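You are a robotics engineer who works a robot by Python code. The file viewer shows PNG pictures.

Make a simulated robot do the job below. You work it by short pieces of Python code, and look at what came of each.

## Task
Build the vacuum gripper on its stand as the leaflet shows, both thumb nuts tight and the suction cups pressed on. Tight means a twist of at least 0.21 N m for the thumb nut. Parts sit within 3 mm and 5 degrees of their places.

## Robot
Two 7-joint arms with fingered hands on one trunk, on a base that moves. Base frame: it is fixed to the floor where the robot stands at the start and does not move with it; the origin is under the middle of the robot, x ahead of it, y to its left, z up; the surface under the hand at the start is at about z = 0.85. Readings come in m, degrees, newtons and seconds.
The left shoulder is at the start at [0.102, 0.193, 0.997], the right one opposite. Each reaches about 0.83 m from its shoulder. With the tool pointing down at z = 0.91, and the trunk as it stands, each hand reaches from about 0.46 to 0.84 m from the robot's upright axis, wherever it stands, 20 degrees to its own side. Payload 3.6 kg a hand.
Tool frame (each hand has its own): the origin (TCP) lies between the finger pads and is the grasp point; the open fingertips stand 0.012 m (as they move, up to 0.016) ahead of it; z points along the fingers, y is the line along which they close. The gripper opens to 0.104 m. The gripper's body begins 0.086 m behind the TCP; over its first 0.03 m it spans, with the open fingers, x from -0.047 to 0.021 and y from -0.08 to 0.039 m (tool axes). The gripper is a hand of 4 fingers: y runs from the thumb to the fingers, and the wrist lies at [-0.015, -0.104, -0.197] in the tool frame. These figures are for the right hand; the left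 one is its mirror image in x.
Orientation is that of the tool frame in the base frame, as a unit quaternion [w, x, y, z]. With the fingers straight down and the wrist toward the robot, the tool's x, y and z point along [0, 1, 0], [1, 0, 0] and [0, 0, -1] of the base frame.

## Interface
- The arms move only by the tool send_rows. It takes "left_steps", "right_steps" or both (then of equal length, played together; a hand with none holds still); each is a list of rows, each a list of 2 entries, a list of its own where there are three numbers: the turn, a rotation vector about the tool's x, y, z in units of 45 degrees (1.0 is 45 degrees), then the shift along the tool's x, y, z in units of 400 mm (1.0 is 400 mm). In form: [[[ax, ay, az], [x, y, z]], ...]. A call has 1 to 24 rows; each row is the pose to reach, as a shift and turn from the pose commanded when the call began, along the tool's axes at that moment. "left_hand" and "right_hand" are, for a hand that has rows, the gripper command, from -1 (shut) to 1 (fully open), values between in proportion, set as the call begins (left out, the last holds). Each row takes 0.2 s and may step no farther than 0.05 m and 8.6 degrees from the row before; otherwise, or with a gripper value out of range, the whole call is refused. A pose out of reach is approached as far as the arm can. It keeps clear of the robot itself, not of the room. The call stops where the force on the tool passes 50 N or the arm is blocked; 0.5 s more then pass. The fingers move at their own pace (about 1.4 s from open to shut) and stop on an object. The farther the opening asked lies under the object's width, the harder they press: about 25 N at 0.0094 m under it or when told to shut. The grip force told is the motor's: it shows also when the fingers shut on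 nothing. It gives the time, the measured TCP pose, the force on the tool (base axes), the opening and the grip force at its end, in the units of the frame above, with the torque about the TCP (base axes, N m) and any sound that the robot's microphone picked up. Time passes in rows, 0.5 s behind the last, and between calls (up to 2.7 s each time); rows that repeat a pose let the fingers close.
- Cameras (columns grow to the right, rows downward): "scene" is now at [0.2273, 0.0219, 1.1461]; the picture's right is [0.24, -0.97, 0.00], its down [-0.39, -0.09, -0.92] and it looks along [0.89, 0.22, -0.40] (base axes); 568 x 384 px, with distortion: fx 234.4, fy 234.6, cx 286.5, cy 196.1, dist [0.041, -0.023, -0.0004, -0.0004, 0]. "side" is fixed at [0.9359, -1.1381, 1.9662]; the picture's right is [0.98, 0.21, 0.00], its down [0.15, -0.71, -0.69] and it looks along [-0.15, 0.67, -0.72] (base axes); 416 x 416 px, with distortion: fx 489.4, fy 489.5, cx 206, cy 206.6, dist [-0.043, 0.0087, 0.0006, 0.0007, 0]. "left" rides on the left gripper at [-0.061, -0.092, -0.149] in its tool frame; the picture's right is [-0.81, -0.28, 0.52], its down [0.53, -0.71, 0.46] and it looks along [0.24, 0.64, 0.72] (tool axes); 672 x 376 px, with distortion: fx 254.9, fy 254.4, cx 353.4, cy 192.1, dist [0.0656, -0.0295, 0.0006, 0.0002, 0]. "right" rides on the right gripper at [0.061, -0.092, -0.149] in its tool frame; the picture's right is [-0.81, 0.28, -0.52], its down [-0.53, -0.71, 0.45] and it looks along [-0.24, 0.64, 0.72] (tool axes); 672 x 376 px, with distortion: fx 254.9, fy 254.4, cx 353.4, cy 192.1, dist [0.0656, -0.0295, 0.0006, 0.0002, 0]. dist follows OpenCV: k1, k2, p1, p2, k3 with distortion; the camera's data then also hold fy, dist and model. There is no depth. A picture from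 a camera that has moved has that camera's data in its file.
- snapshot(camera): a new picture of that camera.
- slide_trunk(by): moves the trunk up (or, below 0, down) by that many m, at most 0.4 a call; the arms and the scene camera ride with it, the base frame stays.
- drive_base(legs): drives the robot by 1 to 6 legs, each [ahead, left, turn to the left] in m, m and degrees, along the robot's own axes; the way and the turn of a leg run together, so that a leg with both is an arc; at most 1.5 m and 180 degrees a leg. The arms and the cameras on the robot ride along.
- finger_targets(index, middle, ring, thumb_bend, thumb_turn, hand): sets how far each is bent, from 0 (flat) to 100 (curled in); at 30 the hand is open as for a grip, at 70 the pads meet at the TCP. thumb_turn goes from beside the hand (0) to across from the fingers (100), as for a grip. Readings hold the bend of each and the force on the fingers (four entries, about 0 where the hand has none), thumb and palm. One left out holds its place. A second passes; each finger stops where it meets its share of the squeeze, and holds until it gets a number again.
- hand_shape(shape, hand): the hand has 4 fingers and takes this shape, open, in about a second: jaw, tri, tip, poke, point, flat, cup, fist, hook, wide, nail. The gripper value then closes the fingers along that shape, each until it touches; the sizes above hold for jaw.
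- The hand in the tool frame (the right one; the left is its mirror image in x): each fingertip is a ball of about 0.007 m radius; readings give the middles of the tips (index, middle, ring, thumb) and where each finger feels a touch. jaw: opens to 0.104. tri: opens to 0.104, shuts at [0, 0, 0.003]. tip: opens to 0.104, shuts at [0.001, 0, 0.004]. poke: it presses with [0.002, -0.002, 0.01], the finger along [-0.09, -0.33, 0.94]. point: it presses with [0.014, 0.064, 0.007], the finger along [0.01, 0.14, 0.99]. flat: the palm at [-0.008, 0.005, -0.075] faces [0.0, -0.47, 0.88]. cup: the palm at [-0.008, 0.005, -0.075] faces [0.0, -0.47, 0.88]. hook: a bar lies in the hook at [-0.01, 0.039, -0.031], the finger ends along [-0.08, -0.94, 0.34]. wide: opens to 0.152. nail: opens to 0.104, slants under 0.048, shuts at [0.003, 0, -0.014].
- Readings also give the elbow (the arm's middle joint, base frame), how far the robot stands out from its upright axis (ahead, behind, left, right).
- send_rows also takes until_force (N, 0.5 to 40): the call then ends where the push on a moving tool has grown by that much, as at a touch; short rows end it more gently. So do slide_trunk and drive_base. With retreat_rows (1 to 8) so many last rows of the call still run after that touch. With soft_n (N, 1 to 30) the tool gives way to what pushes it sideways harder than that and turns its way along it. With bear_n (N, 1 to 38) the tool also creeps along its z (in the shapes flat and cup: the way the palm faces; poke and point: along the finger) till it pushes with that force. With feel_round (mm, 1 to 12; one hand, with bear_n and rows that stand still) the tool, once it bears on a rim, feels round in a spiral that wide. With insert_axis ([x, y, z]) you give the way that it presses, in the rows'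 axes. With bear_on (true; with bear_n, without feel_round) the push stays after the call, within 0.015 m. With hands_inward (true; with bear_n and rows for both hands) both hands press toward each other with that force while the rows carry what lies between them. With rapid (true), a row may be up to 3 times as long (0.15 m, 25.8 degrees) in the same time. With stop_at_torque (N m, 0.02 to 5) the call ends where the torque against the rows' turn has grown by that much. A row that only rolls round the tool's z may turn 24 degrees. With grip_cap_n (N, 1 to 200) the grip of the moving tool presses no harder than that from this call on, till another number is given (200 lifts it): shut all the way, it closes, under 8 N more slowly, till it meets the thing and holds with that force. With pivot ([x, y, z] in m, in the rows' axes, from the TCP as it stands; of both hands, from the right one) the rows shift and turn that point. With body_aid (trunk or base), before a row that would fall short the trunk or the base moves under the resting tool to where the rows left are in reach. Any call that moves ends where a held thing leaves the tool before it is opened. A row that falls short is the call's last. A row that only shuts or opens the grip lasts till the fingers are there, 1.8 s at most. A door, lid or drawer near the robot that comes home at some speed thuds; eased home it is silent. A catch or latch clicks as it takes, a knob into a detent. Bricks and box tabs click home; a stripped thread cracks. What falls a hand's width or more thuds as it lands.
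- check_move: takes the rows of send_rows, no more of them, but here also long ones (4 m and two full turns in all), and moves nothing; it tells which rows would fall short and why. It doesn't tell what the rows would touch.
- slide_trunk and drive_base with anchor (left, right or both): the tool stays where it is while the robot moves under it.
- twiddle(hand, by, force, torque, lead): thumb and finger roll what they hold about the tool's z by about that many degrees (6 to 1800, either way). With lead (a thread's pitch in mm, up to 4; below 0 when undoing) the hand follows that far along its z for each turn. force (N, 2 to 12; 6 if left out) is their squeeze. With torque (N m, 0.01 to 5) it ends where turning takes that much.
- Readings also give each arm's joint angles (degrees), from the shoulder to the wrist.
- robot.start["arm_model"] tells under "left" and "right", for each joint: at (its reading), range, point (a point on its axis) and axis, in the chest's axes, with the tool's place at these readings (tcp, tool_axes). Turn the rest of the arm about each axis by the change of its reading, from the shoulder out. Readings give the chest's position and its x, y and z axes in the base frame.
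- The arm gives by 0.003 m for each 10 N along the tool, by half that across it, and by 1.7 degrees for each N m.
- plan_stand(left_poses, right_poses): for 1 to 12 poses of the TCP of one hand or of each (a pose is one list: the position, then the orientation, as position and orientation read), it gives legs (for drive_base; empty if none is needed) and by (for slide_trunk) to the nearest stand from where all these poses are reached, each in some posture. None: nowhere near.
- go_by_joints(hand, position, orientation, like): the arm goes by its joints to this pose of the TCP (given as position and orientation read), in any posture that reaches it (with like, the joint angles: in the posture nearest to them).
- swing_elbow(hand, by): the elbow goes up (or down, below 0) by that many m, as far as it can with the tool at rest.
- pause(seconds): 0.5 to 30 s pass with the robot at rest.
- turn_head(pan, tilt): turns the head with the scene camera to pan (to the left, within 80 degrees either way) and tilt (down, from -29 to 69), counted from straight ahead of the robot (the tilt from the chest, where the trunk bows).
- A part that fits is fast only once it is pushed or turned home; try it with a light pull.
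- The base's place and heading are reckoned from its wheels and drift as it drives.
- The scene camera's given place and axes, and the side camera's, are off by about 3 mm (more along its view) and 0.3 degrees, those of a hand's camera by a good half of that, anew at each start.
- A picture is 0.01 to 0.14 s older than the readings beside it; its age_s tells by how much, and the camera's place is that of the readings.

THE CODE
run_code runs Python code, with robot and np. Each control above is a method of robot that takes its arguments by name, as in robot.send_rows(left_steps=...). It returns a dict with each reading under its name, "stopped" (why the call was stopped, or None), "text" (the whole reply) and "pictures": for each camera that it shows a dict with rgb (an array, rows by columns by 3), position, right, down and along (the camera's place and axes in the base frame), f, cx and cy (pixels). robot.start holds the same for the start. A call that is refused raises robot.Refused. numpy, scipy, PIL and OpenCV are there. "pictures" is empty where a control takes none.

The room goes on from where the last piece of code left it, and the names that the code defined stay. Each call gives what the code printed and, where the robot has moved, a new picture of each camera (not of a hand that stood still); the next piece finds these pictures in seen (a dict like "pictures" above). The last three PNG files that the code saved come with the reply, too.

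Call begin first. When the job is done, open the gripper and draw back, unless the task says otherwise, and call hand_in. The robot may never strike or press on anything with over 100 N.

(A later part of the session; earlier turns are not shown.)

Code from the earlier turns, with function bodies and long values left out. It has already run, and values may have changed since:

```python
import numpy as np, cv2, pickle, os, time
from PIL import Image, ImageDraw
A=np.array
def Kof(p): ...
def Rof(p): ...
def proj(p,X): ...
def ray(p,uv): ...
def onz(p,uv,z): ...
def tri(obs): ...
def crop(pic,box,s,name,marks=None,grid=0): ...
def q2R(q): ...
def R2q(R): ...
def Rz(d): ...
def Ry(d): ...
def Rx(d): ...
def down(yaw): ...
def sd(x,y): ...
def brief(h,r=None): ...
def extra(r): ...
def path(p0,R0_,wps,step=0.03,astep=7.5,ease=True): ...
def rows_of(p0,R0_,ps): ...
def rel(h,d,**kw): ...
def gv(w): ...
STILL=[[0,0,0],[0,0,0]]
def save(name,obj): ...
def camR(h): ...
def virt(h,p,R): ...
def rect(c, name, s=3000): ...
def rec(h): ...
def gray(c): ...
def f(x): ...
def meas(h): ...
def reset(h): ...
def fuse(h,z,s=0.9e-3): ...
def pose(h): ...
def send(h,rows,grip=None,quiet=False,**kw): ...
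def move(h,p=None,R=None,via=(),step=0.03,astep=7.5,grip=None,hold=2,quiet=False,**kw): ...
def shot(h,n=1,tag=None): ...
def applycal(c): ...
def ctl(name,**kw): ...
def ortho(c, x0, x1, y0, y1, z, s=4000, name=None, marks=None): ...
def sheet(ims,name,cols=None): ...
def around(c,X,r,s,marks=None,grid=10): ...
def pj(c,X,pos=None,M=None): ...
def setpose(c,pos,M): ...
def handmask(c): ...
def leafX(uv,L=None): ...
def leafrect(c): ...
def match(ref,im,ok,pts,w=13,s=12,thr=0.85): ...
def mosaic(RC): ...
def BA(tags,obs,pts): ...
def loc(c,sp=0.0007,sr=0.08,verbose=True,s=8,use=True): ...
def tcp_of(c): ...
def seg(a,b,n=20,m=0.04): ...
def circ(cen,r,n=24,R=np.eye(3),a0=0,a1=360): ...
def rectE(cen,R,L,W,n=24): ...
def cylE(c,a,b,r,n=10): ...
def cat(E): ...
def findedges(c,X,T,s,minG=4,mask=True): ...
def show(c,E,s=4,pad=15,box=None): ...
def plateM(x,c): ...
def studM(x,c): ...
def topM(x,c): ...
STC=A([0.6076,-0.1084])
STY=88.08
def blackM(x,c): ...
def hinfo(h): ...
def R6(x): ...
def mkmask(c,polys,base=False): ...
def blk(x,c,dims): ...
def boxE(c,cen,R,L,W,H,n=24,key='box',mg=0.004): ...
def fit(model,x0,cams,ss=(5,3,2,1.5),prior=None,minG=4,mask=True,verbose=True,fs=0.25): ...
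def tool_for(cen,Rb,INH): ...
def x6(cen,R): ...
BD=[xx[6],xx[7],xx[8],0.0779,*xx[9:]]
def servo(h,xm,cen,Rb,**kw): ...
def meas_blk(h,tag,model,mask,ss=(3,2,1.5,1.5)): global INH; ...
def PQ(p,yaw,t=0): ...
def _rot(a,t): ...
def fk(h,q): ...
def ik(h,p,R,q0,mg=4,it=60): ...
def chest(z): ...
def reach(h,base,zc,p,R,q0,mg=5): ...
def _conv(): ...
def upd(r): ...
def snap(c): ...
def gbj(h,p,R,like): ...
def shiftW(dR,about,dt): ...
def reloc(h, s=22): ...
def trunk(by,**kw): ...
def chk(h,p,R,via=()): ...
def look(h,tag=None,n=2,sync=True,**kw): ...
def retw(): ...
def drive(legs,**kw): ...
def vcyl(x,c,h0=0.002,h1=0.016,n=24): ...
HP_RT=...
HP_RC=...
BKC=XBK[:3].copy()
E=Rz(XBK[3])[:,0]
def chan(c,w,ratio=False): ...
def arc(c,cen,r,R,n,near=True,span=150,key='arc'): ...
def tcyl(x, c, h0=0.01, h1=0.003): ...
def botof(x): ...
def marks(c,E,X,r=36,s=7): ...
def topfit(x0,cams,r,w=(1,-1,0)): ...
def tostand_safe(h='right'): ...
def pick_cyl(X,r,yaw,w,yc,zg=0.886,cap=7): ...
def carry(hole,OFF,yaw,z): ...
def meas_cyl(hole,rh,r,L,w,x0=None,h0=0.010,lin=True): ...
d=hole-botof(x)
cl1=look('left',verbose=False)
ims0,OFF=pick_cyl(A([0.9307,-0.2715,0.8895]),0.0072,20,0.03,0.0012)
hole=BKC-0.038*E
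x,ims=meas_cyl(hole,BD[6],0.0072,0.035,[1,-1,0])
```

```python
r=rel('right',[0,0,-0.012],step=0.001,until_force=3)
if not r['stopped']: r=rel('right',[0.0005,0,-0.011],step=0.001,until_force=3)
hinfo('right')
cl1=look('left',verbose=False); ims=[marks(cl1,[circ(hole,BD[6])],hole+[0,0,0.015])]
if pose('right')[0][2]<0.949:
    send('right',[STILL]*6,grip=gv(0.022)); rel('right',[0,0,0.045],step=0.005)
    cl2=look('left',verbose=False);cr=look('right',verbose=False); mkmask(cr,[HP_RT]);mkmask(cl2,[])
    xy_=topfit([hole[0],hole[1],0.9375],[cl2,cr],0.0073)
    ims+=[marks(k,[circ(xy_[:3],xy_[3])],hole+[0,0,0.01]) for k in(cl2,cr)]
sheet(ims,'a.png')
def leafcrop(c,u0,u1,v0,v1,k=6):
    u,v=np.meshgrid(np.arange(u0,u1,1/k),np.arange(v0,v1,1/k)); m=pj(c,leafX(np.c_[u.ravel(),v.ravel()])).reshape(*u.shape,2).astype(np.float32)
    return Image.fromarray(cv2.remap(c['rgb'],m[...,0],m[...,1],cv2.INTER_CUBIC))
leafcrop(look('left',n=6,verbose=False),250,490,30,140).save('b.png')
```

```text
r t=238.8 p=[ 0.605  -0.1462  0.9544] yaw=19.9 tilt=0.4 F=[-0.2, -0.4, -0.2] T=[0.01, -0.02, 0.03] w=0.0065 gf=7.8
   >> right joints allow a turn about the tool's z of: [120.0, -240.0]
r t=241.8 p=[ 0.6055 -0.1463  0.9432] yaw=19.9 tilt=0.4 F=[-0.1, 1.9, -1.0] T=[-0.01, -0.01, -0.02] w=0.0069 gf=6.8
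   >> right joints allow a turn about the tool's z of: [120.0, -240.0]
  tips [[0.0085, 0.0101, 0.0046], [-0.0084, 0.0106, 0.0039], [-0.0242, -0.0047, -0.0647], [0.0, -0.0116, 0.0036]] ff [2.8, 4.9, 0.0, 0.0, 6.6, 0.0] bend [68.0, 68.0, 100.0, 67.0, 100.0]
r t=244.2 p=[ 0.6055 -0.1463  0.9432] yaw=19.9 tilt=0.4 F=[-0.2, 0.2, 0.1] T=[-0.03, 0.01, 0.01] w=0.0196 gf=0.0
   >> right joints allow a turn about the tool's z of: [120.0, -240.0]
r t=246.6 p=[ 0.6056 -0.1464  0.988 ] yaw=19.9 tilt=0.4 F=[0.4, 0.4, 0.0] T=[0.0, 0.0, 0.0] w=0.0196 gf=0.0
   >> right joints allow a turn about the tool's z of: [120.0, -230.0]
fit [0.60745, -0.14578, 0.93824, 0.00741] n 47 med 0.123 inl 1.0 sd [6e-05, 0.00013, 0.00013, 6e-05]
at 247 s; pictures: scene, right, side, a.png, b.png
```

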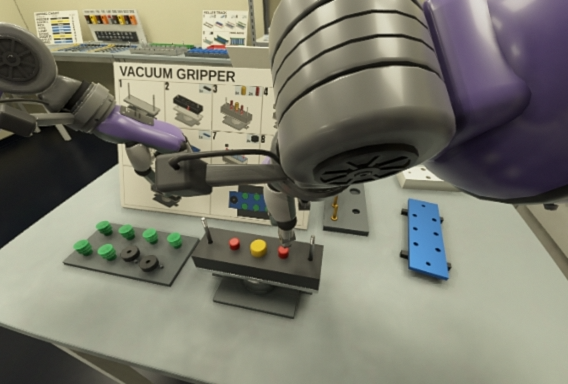

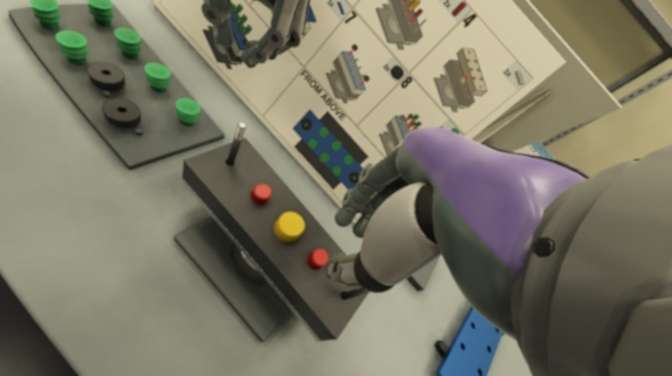

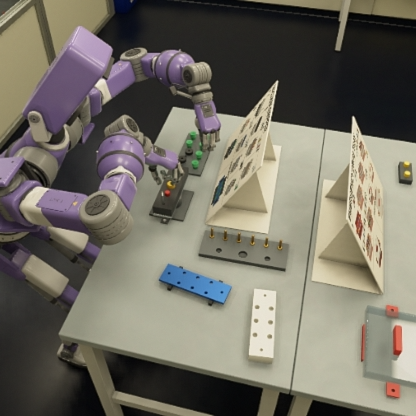

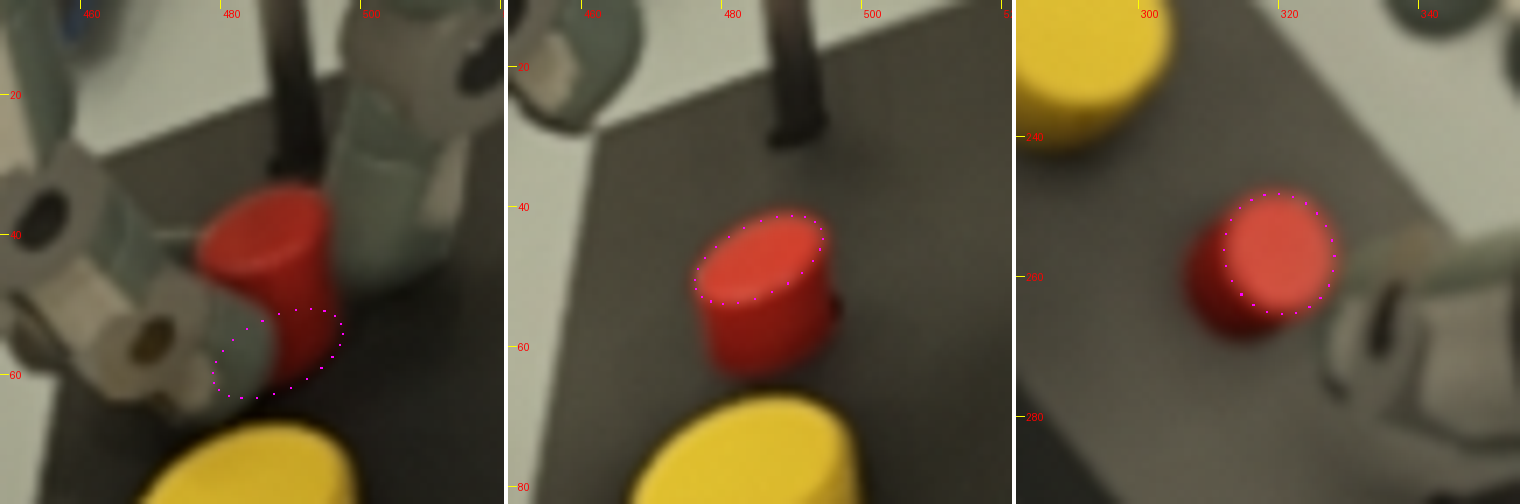

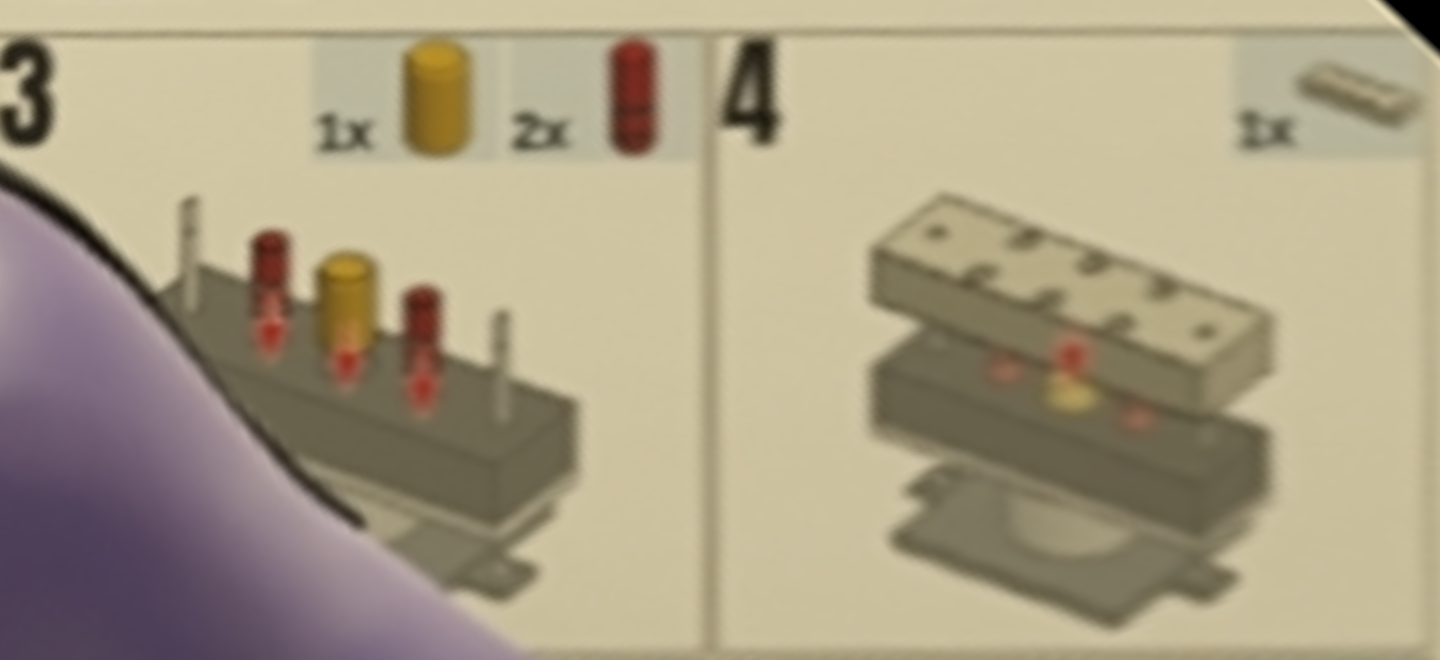

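```python
tostand_safe()
move('right',[0.70,-0.36,1.03],down(5))
ctl('hand_shape',shape='jaw',hand='right'); send('right',[STILL]*5,grip=gv(0.084),grip_cap_n=200,quiet=True)
W_=[]
for i,(p,y,t) in enumerate([([0.86,-0.56,0.96],0,0),([0.90,-0.52,0.95],-30,0),([0.93,-0.50,0.93],4,0)]):
    R=Rz(y)@Ry(t)@down(0)
    if not chk('right',p,R): continue
    r=move('right',p,R)
    if r['stopped']:break
    W_.append(shot('right',2,f'wh{i}'))
sheet([crop(c,(60,60,500,376),2,None,grid=20) for c in W_],'a.png',2)
```

```text
r t=249.8 p=[ 0.6998 -0.3603  1.0298] yaw=5.0 tilt=0.3 F=[-0.4, -0.1, 0.1] T=[-0.04, 0.05, -0.03] w=0.0196 gf=0.1
   >> right joints allow a turn about the tool's z of: [140.0, -200.0]
every row is in reach
r t=254.9 p=[ 0.86   -0.5601  0.9601] yaw=0.2 tilt=0.6 F=[-0.1, 0.3, -0.1] T=[0.02, -0.01, 0.0] w=0.0847 gf=0.0
   >> right joints allow a turn about the tool's z of: [100.0, -50.0]
every row is in reach
r t=256.5 p=[ 0.8997 -0.5198  0.9494] yaw=-30.3 tilt=0.4 F=[-0.3, 0.6, 0.3] T=[0.01, 0.0, -0.02] w=0.0847 gf=0.1
   >> right joints allow a turn about the tool's z of: [50.0, -70.0]
every row is in reach
r t=258.1 p=[ 0.9301 -0.4996  0.93  ] yaw=4.1 tilt=0.3 F=[-0.3, 0.6, 0.0] T=[-0.02, -0.01, -0.02] w=0.0847 gf=0.0
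   >> right joints allow a turn about the tool's z of: [70.0, -30.0]
at 258 s; pictures: scene, right, side, a.png
```

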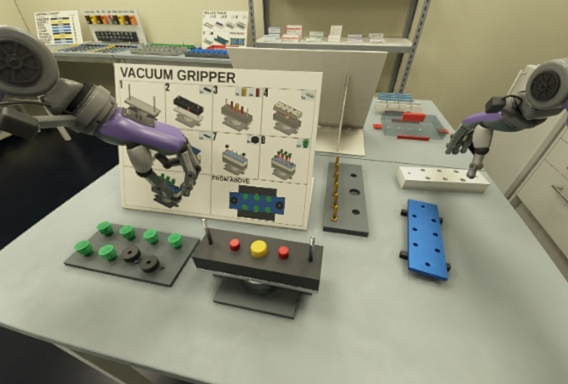

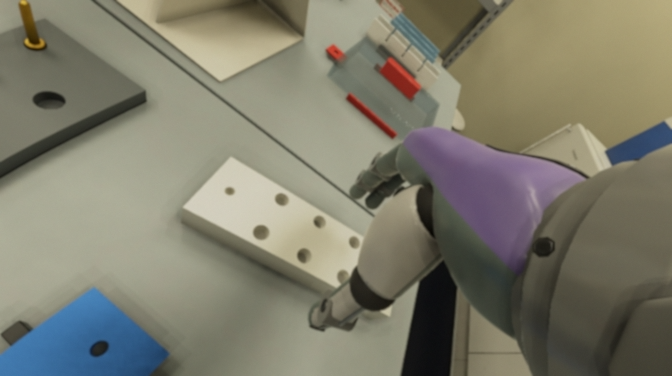

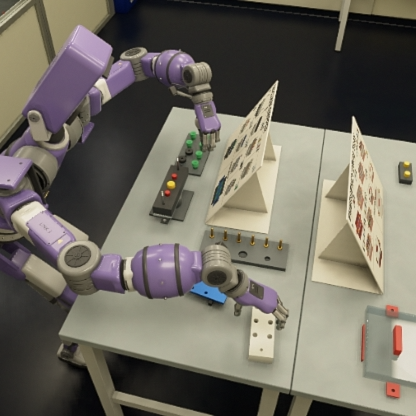

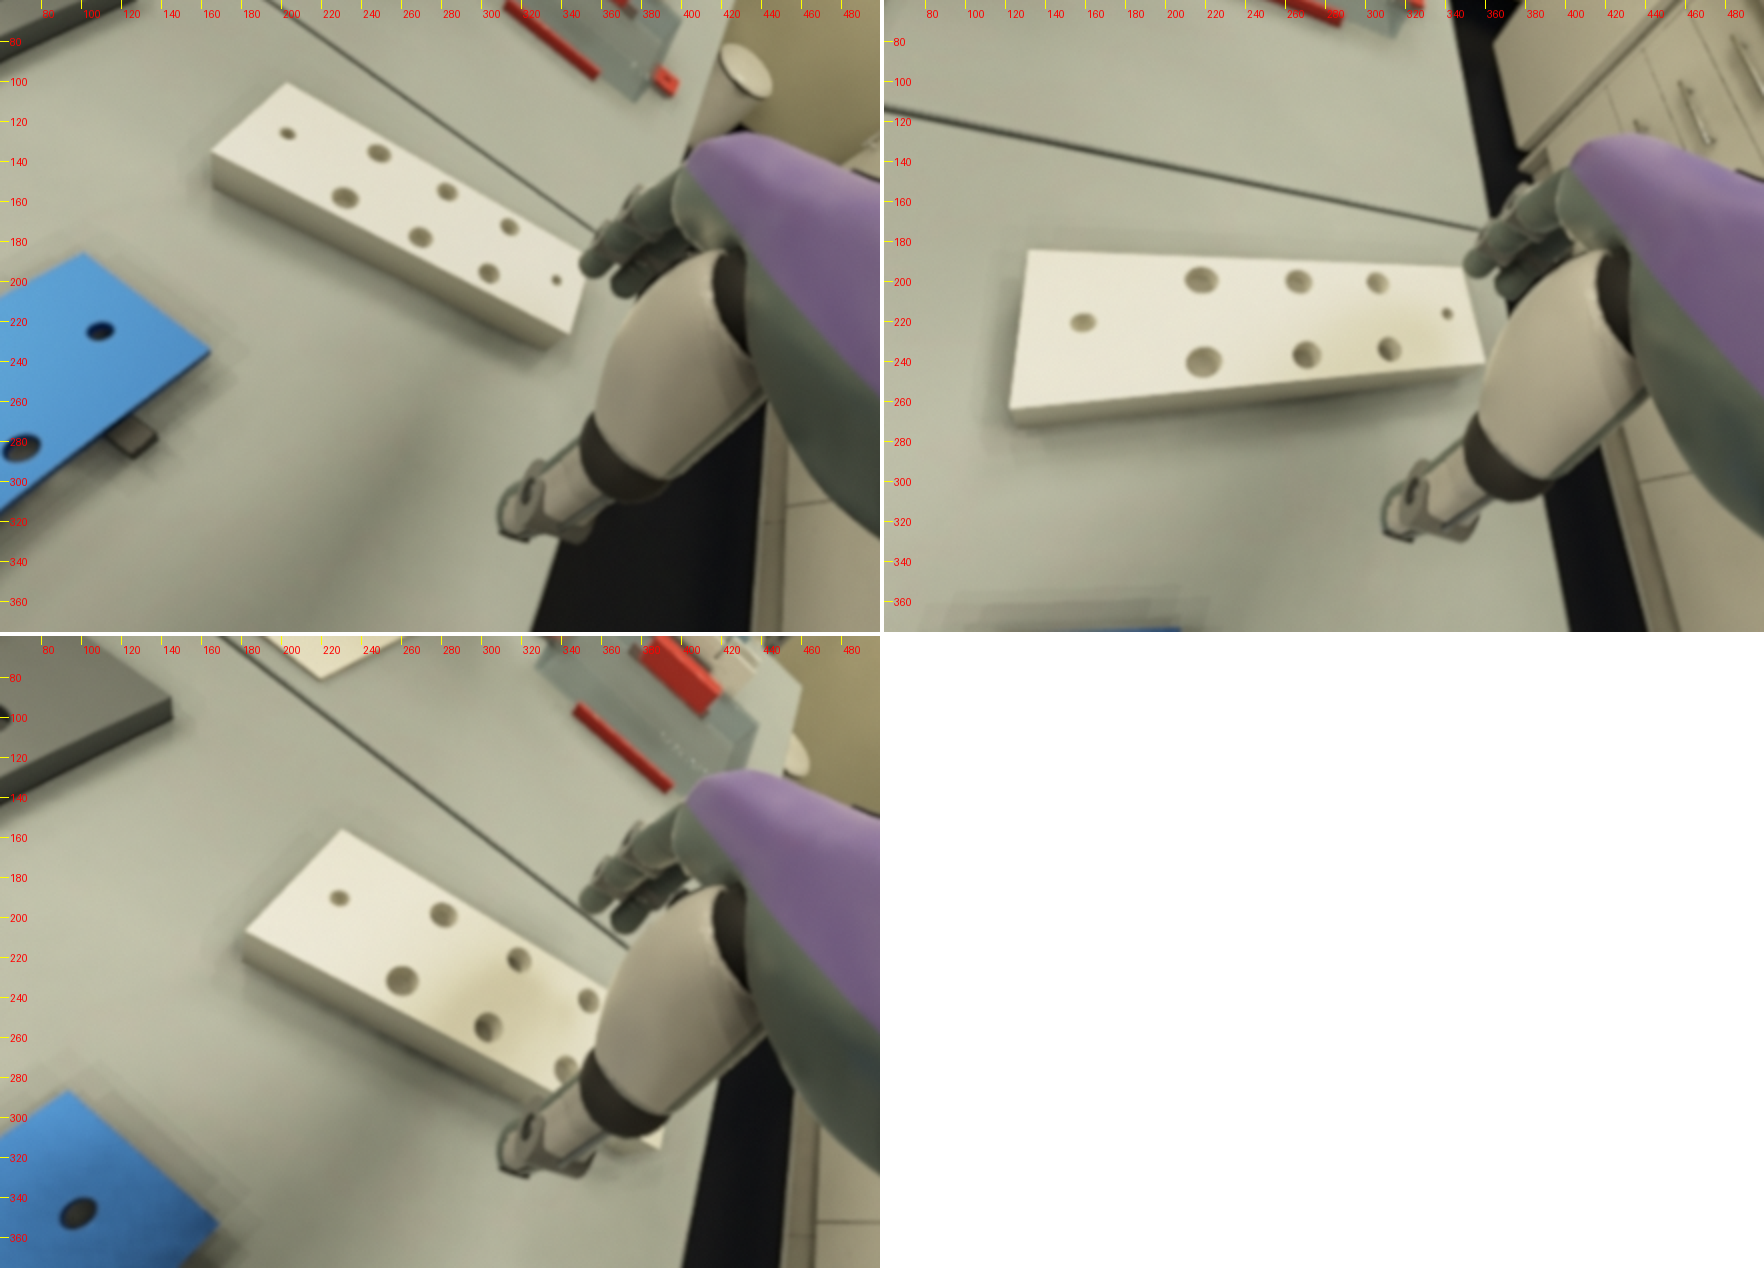

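```python
def cx(x,y,ox=0,oy=0): return ((x-ox)/2+59.5,(y-oy)/2+59.5)
a,_=tri([(W_[0],cx(288,133)),(W_[1],cx(1083,323,884)),(W_[2],cx(339,898,0,636))]);b,_2=tri([(W_[0],cx(556,280)),(W_[1],cx(1447,314,884))]);print(a,_,b,_2)
def wht(x,c,dims,box=True):
    L,W,H,s,r1,a,b,r2=dims; cen=A(x[:3]);R=R6(x);e=R[:,0];f=R[:,1]
    return (boxE(c,cen,R,L,W,H) if box else rectE(cen,R,L,W))+[circ(cen+k*s*e,r1,12,R) for k in(1,-1)]+[circ(cen+i*a*e+j*b*f,r2,14,R) for i in(1,0,-1) for j in(1,-1)]
HP_R84=[[672,135],[600,168],[510,138],[440,120],[405,125],[390,148],[368,150],[345,185],[347,200],[365,212],[352,262],[340,284],[322,286],[304,310],[305,334],[356,334],[360,315],[392,305],[440,265],[475,315],[520,350],[525,376],[672,376]]
for c in W_: mkmask(c,[HP_R84])
cen=(a+b)/2; yw=np.degrees(np.arctan2(*(a-b)[1::-1]))
for c in W_:
    xx=fit(lambda x,c:wht(x,c,[x[6],x[7],x[8],0.0779,x[9],x[10],x[11],x[12]],False),[*cen,yw,0,0,0.189,0.057,0.03,0.0036,0.04,0.018,0.006],[c],ss=(4,3,2,1.5),prior=[1,1,.01,10,.5,.5,1,1,.001,1,1,1,1],minG=2)
WD=[xx[6],xx[7],0.03,0.0779,*xx[9:]]
c=W_[1]
xx=fit(lambda x,c:wht(x,c,[x[6],x[7],x[8],0.0779,x[9],x[10],x[11],x[12]]),xx,[c],ss=(3,2,1.5,1.5),prior=[1,1,.01,10,.5,.5,1,1,.01,1,1,1,1],minG=2)
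WD=[xx[6],xx[7],xx[8],0.0779,*xx[9:]]
xw=fit(lambda x,c:wht(x,c,WD),xx[:6],[W_[2]],ss=(3,2,1.5,1.5),prior=[1,1,.01,10,.2,.2],minG=2)
sheet([show(W_[1],wht(xx,W_[1],WD),4),show(W_[2],wht(xw,W_[2],WD),4)],'a.png',1)
```

```text
[ 0.9377 -0.4073  0.881 ] [array([0.3, 0.2]), array([0.6, 0.1]), array([-0.8, -0.5])] [ 0.9497 -0.5612  0.88  ] [array([ 0.1, -0.1]), array([-0.1,  0.1])]
fit [0.9445, -0.48414, 0.87898, 94.2831, 0.0097, -0.12684, 0.19034, 0.05876, 0.03, 0.003, 0.03999, 0.01806, 0.00574] n 187 med 0.06 inl 1.0 sd [0.00023, 5e-05, 0.00029, 0.08707, 0.10834, 0.31122, 0.00027, 0.00027, 0.00083, 7e-05, 8e-05, 0.0001, 4e-05]
fit [0.94443, -0.48461, 0.87923, 94.28429, -0.12153, 0.19164, 0.18994, 0.05851, 0.03, 0.00347, 0.03994, 0.01799, 0.00603] n 188 med 0.057 inl 0.98 sd [0.0001, 6e-05, 0.00022, 0.04657, 0.10693, 0.26657, 0.00018, 0.00015, 0.00083, 5e-05, 6e-05, 6e-05, 3e-05]
fit [0.94437, -0.48558, 0.87912, 94.17813, -0.05497, -0.11361, 0.19007, 0.05834, 0.03, 0.0033, 0.04001, 0.01797, 0.00602] n 146 med 0.044 inl 0.99 sd [0.00015, 6e-05, 0.00026, 0.07544, 0.14073, 0.28569, 0.00024, 0.00019, 0.00083, 6e-05, 8e-05, 7e-05, 3e-05]
fit [0.94443, -0.48461, 0.87922, 94.27048, -0.14728, 0.162, 0.18993, 0.05849, 0.02642, 0.00347, 0.03993, 0.01799, 0.00603] n 204 med 0.066 inl 0.96 sd [0.0001, 6e-05, 0.00022, 0.04531, 0.10214, 0.26142, 0.00018, 0.00015, 0.00072, 5e-05, 6e-05, 6e-05, 3e-05]
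fit [0.94432, -0.48554, 0.87922, 94.14681, -0.13061, 0.13662] n 158 med 0.063 inl 0.94 sd [6e-05, 4e-05, 0.00011, 0.04866, 0.09085, 0.10112]
at 258 s; pictures: a.png
```

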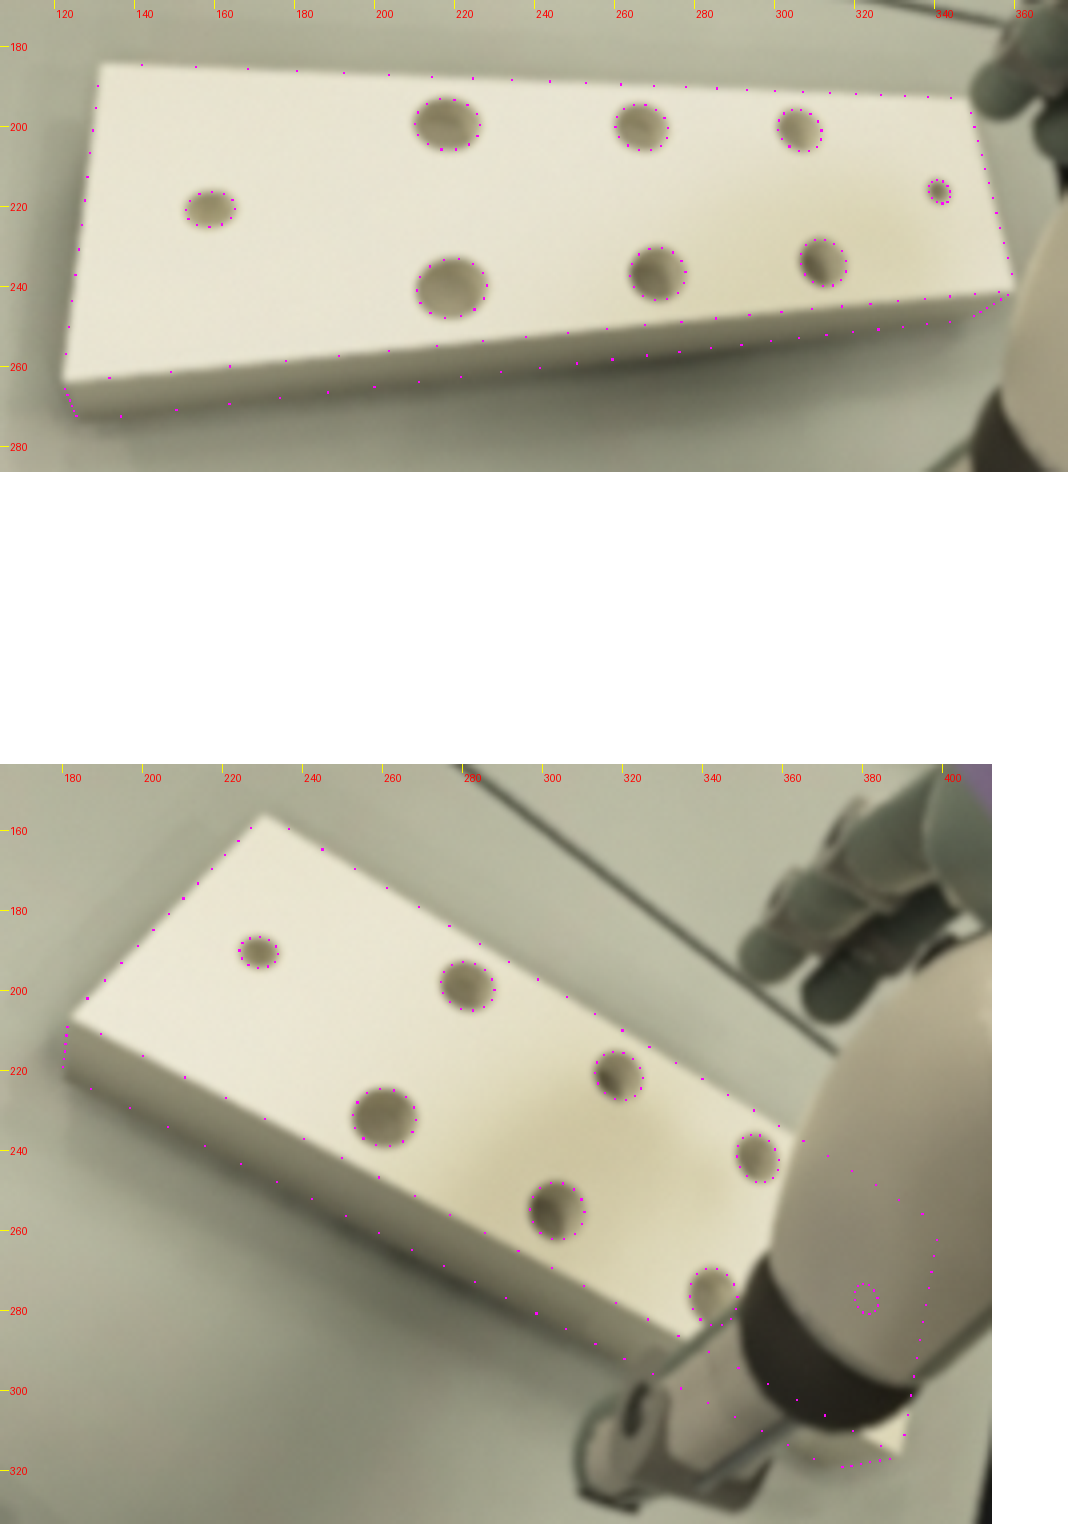

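```python
WD[2]=0.029
Rg=down(xw[3]-90); pg=A([xw[0],xw[1],0.869])+0.003*Rg[:,0]
chk('right',pg,Rg)
move('right',pg+[0,0,0.04],Rg)
r=move('right',pg,Rg,step=0.008,until_force=4); assert not r['stopped']
send('right',[STILL]*8,grip=-1,grip_cap_n=200); hinfo('right')
rel('right',[0,0,0.03],step=0.005); hinfo('right')
c=shot('right',2,'wh3')
HP_R50=[[672,135],[600,168],[510,138],[440,120],[405,125],[390,148],[368,150],[345,180],[345,200],[365,212],[354,250],[350,266],[330,262],[312,282],[316,304],[350,312],[400,310],[455,258],[475,315],[520,350],[525,376],[672,376]]
mkmask(c,[HP_R50])
xx=fit(lambda x,c:wht(x,c,WD),xw+[0,0,0.03,0,0,0],[c],ss=(4,3,2,1.5,1.5),minG=2)
p,R=c['tcp']; INH=(R.T@(xx[:3]-p),R.T@R6(xx)); print(INH)
show(c,wht(xx,c,WD),4).save('a.png')
```

```text
every row is in reach
r t=258.9 p=[ 0.9438 -0.4824  0.9091] yaw=4.1 tilt=0.2 F=[-0.5, 0.1, 0.7] T=[0.02, -0.03, 0.03] w=0.0847 gf=0.2
   >> right joints allow a turn about the tool's z of: [60.0, -20.0]
r t=261.1 p=[ 0.9442 -0.4824  0.8689] yaw=4.1 tilt=0.5 F=[-0.3, -0.2, -0.3] T=[0.0, 0.02, 0.03] w=0.0847 gf=0.0
   >> right joints allow a turn about the tool's z of: [60.0, -20.0]
r t=263.9 p=[ 0.9442 -0.4824  0.8689] yaw=4.2 tilt=0.6 F=[-0.6, 0.6, -0.1] T=[-0.01, 0.07, 0.09] w=0.0473 gf=24.8
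   >> right joints allow a turn about the tool's z of: [60.0, -20.0]
  tips [[0.0043, 0.0327, 0.0046], [-0.0111, 0.0334, 0.004], [-0.0288, 0.0323, 0.0], [0.0004, -0.0342, 0.0032]] ff [14.5, 7.8, 3.0, 0.0, 25.1, 0.0] bend [50.0, 50.0, 50.0, 55.0, 100.0]
r t=265.6 p=[ 0.9445 -0.4823  0.8987] yaw=4.1 tilt=0.5 F=[0.2, -1.5, -3.6] T=[0.03, 0.0, -0.02] w=0.0466 gf=24.7
   >> right joints allow a turn about the tool's z of: [60.0, -20.0]
  tips [[0.0043, 0.0327, 0.0046], [-0.0111, 0.0334, 0.004], [-0.0284, 0.0329, 0.001], [0.001, -0.0349, 0.0032]] ff [14.1, 7.9, 3.3, 0.1, 24.9, 0.0] bend [50.0, 50.0, 50.0, 55.0, 100.0]
fit [0.94383, -0.48432, 0.90833, 92.51369, 0.10166, -0.01054] n 133 med 0.108 inl 0.93 sd [5e-05, 3e-05, 8e-05, 0.04252, 0.06399, 0.10431]
(array([-0.0018, -0.0008, -0.0096]), array([[ 0.9996,  0.0272,  0.0041],
       [ 0.0272, -0.9996, -0.0058],
       [ 0.0039,  0.0059, -1.    ]]))
at 266 s; pictures: scene, right, side, a.png
```

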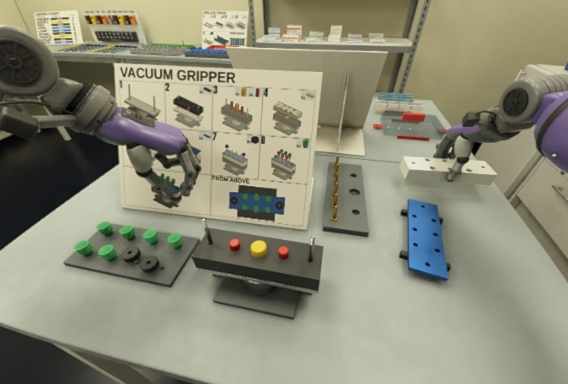

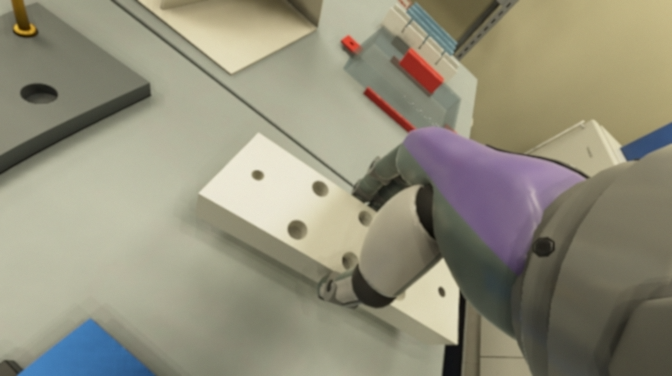

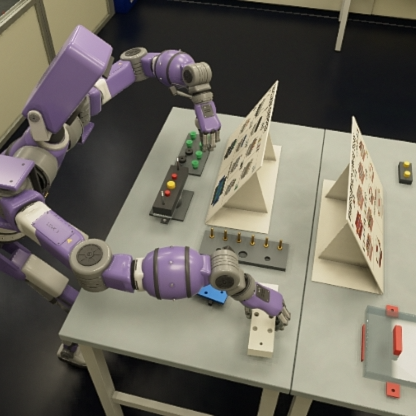

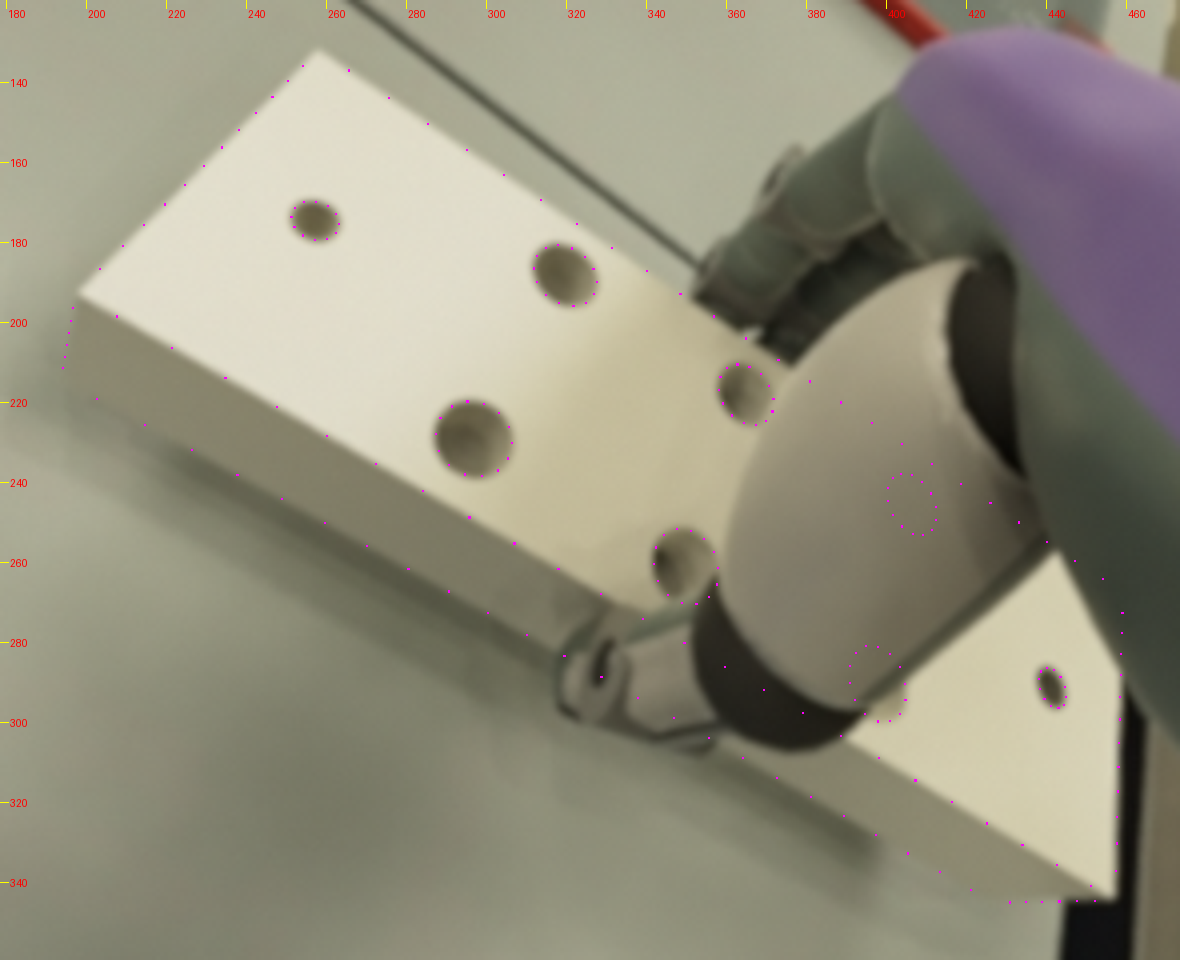

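```python
HP_R50=[[672,135],[600,168],[510,138],[440,120],[405,125],[390,148],[368,150],[345,180],[345,200],[365,208],[372,214],[356,250],[350,268],[330,266],[312,282],[316,304],[350,312],[388,308],[442,262],[456,290],[500,340],[525,376],[672,376]]
rel('left',[0,0.03,0.02])
Rb=Rz(STY)
pt,Rt=tool_for([STC[0],STC[1],0.979+0.03+0.010],Rb,INH); print(pt)
p,R=pose('right')
via=[([0.90,-0.48,0.94],R),([0.78,-0.45,1.0],R),([0.63,-0.36,1.03],Rt),([0.61,-0.25,1.025],Rt),(pt+[0,0,0.012],Rt)]
assert chk('right',pt,Rt,via=via)
move('right',pt,Rt,via=via,step=0.02,astep=5)
c,xx=meas_blk('right','wh4',lambda x,c:wht(x,c,WD),HP_R50)
cl=look('left'); mkmask(cl,[])
sheet([show(c,wht(xx,c,WD),3),show(cl,wht(xx,cl,WD),4)],'a.png')
```

```text
l t=266.5 p=[0.6796 0.0841 0.9884] yaw=-55.4 tilt=0.0 F=[-0.3, 0.2, -0.1] T=[-0.04, 0.02, -0.01] w=0.01 gf=0.1
   >> left joints allow a turn about the tool's z of: [150.0, -190.0]
[ 0.6084 -0.1066  1.0094]
every row is in reach
r t=274.5 p=[ 0.606  -0.1071  1.0081] yaw=-0.2 tilt=0.4 F=[0.1, 0.9, -4.6] T=[0.03, -0.01, 0.0] w=0.0463 gf=25.3
   >> right joints allow a turn about the tool's z of: [100.0, -240.0]
loc right 45 dp [-0.04 -0.27  0.35] dr [ 0.   -0.02  0.1 ] res 0.041 sd [0.2  0.26 0.28]
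fit [0.60556, -0.10995, 1.01798, 88.9365, -0.47694, 0.06296] n 145 med 0.093 inl 0.88 sd [5e-05, 3e-05, 7e-05, 0.04189, 0.06648, 0.11476]
loc left 45 dp [ 0.54 -1.32 -0.05] dr [-0.05  0.03 -0.11] res 0.038 sd [0.11 0.15 0.18]
at 275 s; pictures: scene, right, left, side, a.png
```

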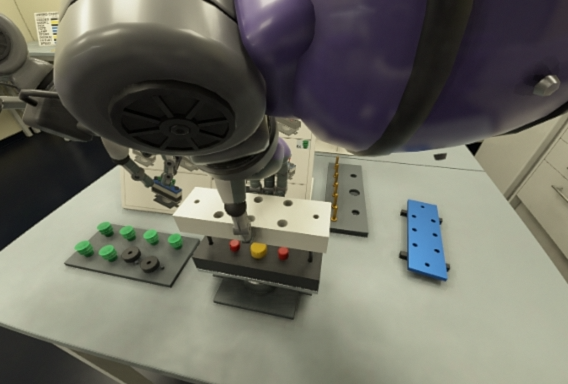

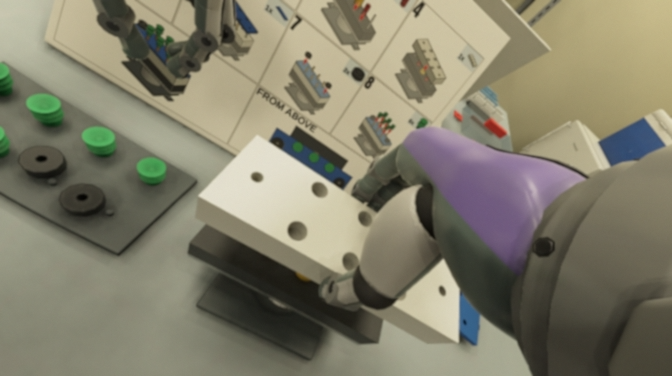

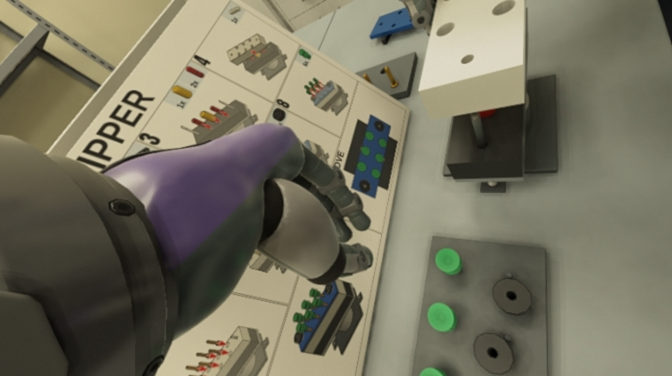

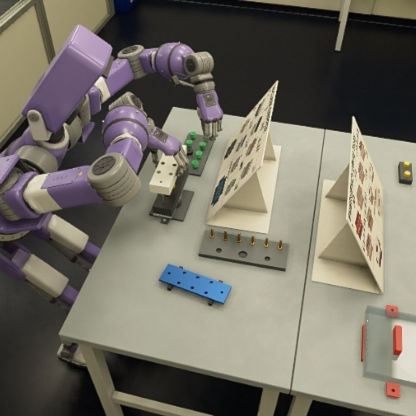

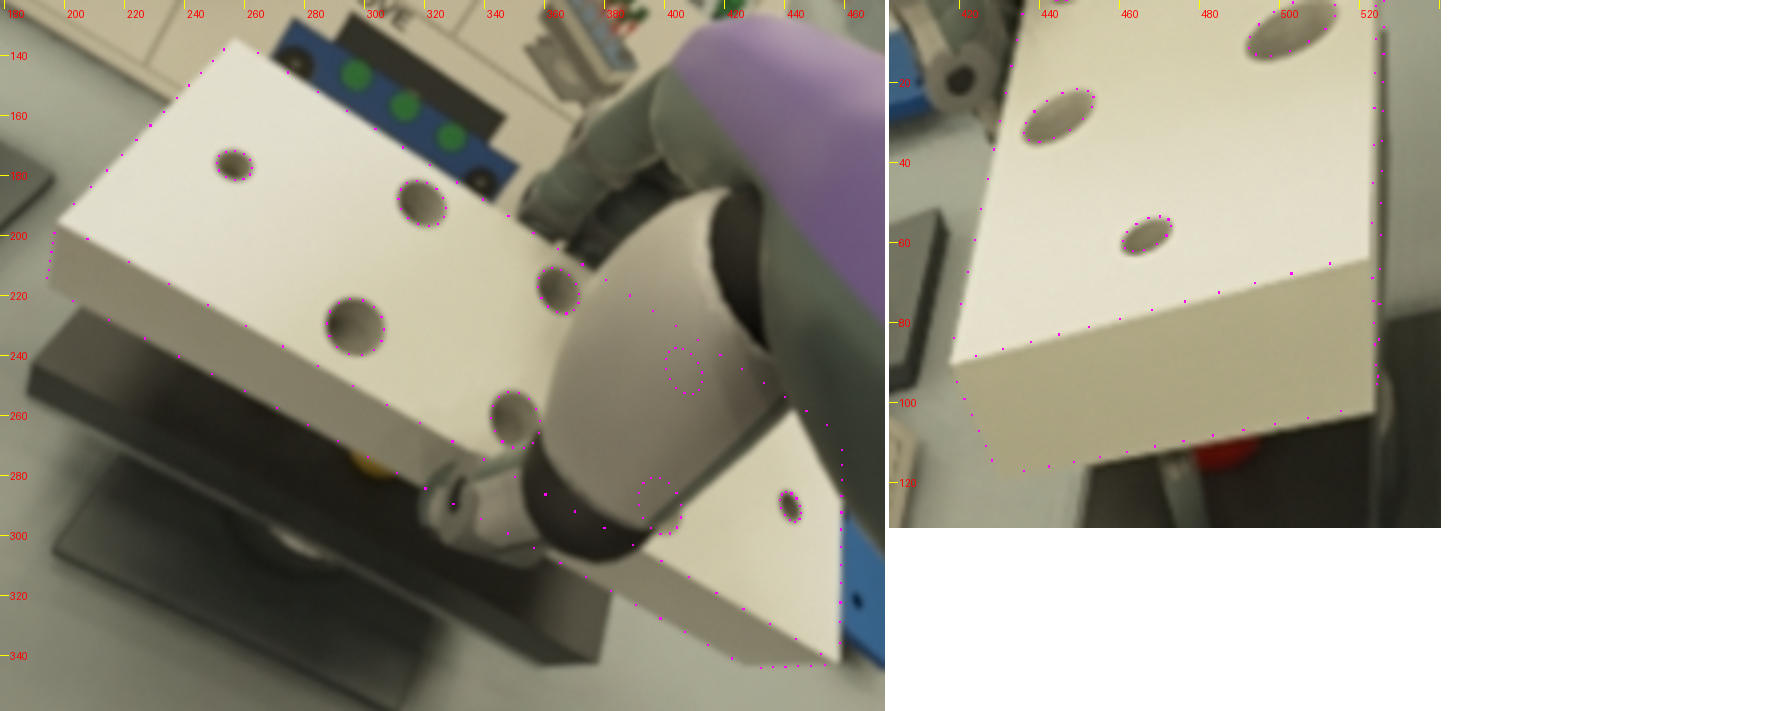

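```python
WD[0]=0.1895;WD[1]=0.058;WD[2]=0.030
def meas2(model,mask,ss=(3,2,1.5,1.5),useleft=True):
    global INH
    c=look('right',verbose=False); mkmask(c,[mask]); p,R=tcp_of(c); cams=[c]
    if useleft:
        cl=look('left',verbose=False); mkmask(cl,[],True); cams.append(cl)
    xx=fit(model,x6(p+R@INH[0],R@INH[1]),cams,ss=ss,minG=2); INH=(R.T@(xx[:3]-p),R.T@R6(xx)); return cams,xx
wm=lambda x,c:wht(x,c,WD)
for it in range(4):
    servo('right',xx,[*STC,0.979+0.03+0.004],Rb,step=0.003,quiet=True)
    cams,xx=meas2(wm,HP_R50)
    err=np.linalg.norm(xx[:2]-STC)+np.radians(abs(xx[3]-STY))*0.078; print('err',err)
    if err<0.0007: break
if err<0.0009:
    r=rel('right',[0,0,-0.014],step=0.001,until_force=3)
    cams,xx=meas2(wm,HP_R50)
```

```text
fit [0.6074, -0.10807, 1.013, 88.14706, -0.84288, 0.11654] n 259 med 0.187 inl 0.88 sd [4e-05, 4e-05, 6e-05, 0.03333, 0.03814, 0.07831]
err 0.0004805915109537967
r t=278.9 p=[ 0.6081 -0.1059  0.9898] yaw=-0.9 tilt=0.4 F=[-0.5, -0.1, -4.3] T=[0.0, 0.01, 0.03] w=0.0459 gf=25.0
   >> right joints allow a turn about the tool's z of: [100.0, -250.0]
fit [0.60783, -0.10769, 0.99821, 87.50665, -0.68793, -0.05204] n 276 med 0.193 inl 0.92 sd [3e-05, 4e-05, 5e-05, 0.02886, 0.03981, 0.07792]
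at 279 s; pictures: scene, right, side
```

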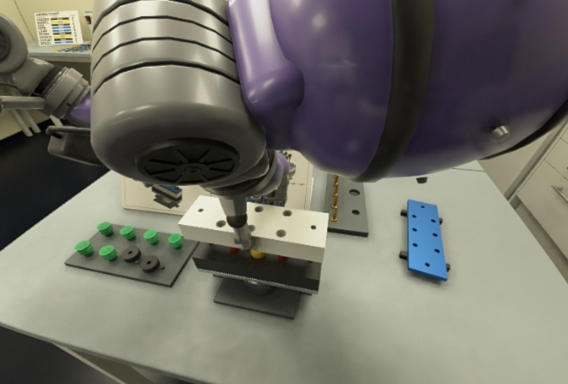

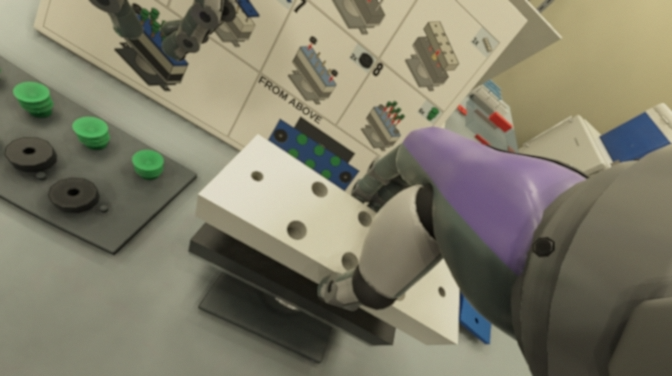

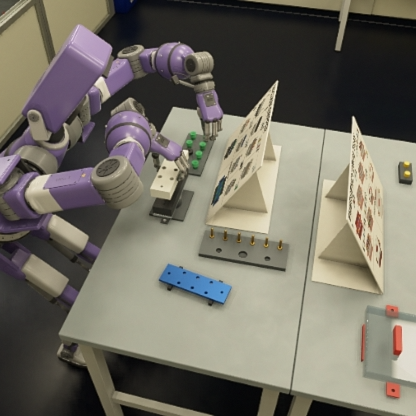

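```python
r=servo('right',xx,[*STC,0.972],Rb,step=0.0015,until_force=5)
cams,xx=meas2(wm,HP_R50)
if not r['stopped']:
    r=servo('right',xx,[*STC,0.961],Rb,step=0.0008,until_force=5)
    cams,xx=meas2(wm,HP_R50)
if not r['stopped']:
    r=rel('right',[0,0,-0.008],step=0.0005,until_force=6)
    cams,xx=meas2(wm,HP_R50)
sheet([show(c,wm(xx,c),3) for c in cams],'a.png')
```

```text
r t=283.1 p=[ 0.6084 -0.1064  0.9629] yaw=-0.4 tilt=1.4 F=[0.6, 1.2, -3.6] T=[0.02, -0.01, -0.03] w=0.0459 gf=24.8
   >> right joints allow a turn about the tool's z of: [100.0, -250.0]
fit [0.60757, -0.10849, 0.97191, 87.82482, 0.02679, 0.24787] n 305 med 0.223 inl 0.83 sd [3e-05, 5e-05, 6e-05, 0.02599, 0.04419, 0.07866]
r t=286.5 p=[ 0.6083 -0.1067  0.9526] yaw=-0.2 tilt=1.4 F=[0.0, -0.7, -3.7] T=[0.01, -0.01, -0.01] w=0.0459 gf=25.0
   >> right joints allow a turn about the tool's z of: [100.0, -250.0]
fit [0.60725, -0.10831, 0.96153, 87.80692, 0.14104, -0.34899] n 316 med 0.221 inl 0.88 sd [3e-05, 4e-05, 6e-05, 0.02748, 0.04954, 0.08516]
r t=290.0 p=[ 0.6078 -0.1053  0.9477] yaw=-0.3 tilt=1.4 F=[-0.3, -0.8, -1.6] T=[-0.01, -0.06, -0.04] w=0.0408 gf=25.1 STOP:stopped in row 15 (right hand): the force on the tool changed by as much as was asked; the commanded pose now lies on the row's line, as far along as the tool got
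   >> right joints allow a turn about the tool's z of: [100.0, -250.0] | stopped in row 15 (right hand): the force on the tool changed by as much as was asked; the commanded pose now lies on the row's line, as far along as the tool got
fit [0.60754, -0.10811, 0.95716, 88.00186, -0.09118, -0.02751] n 322 med 0.189 inl 0.91 sd [3e-05, 4e-05, 5e-05, 0.0255, 0.04208, 0.07634]
at 290 s; pictures: scene, right, side, a.png
```

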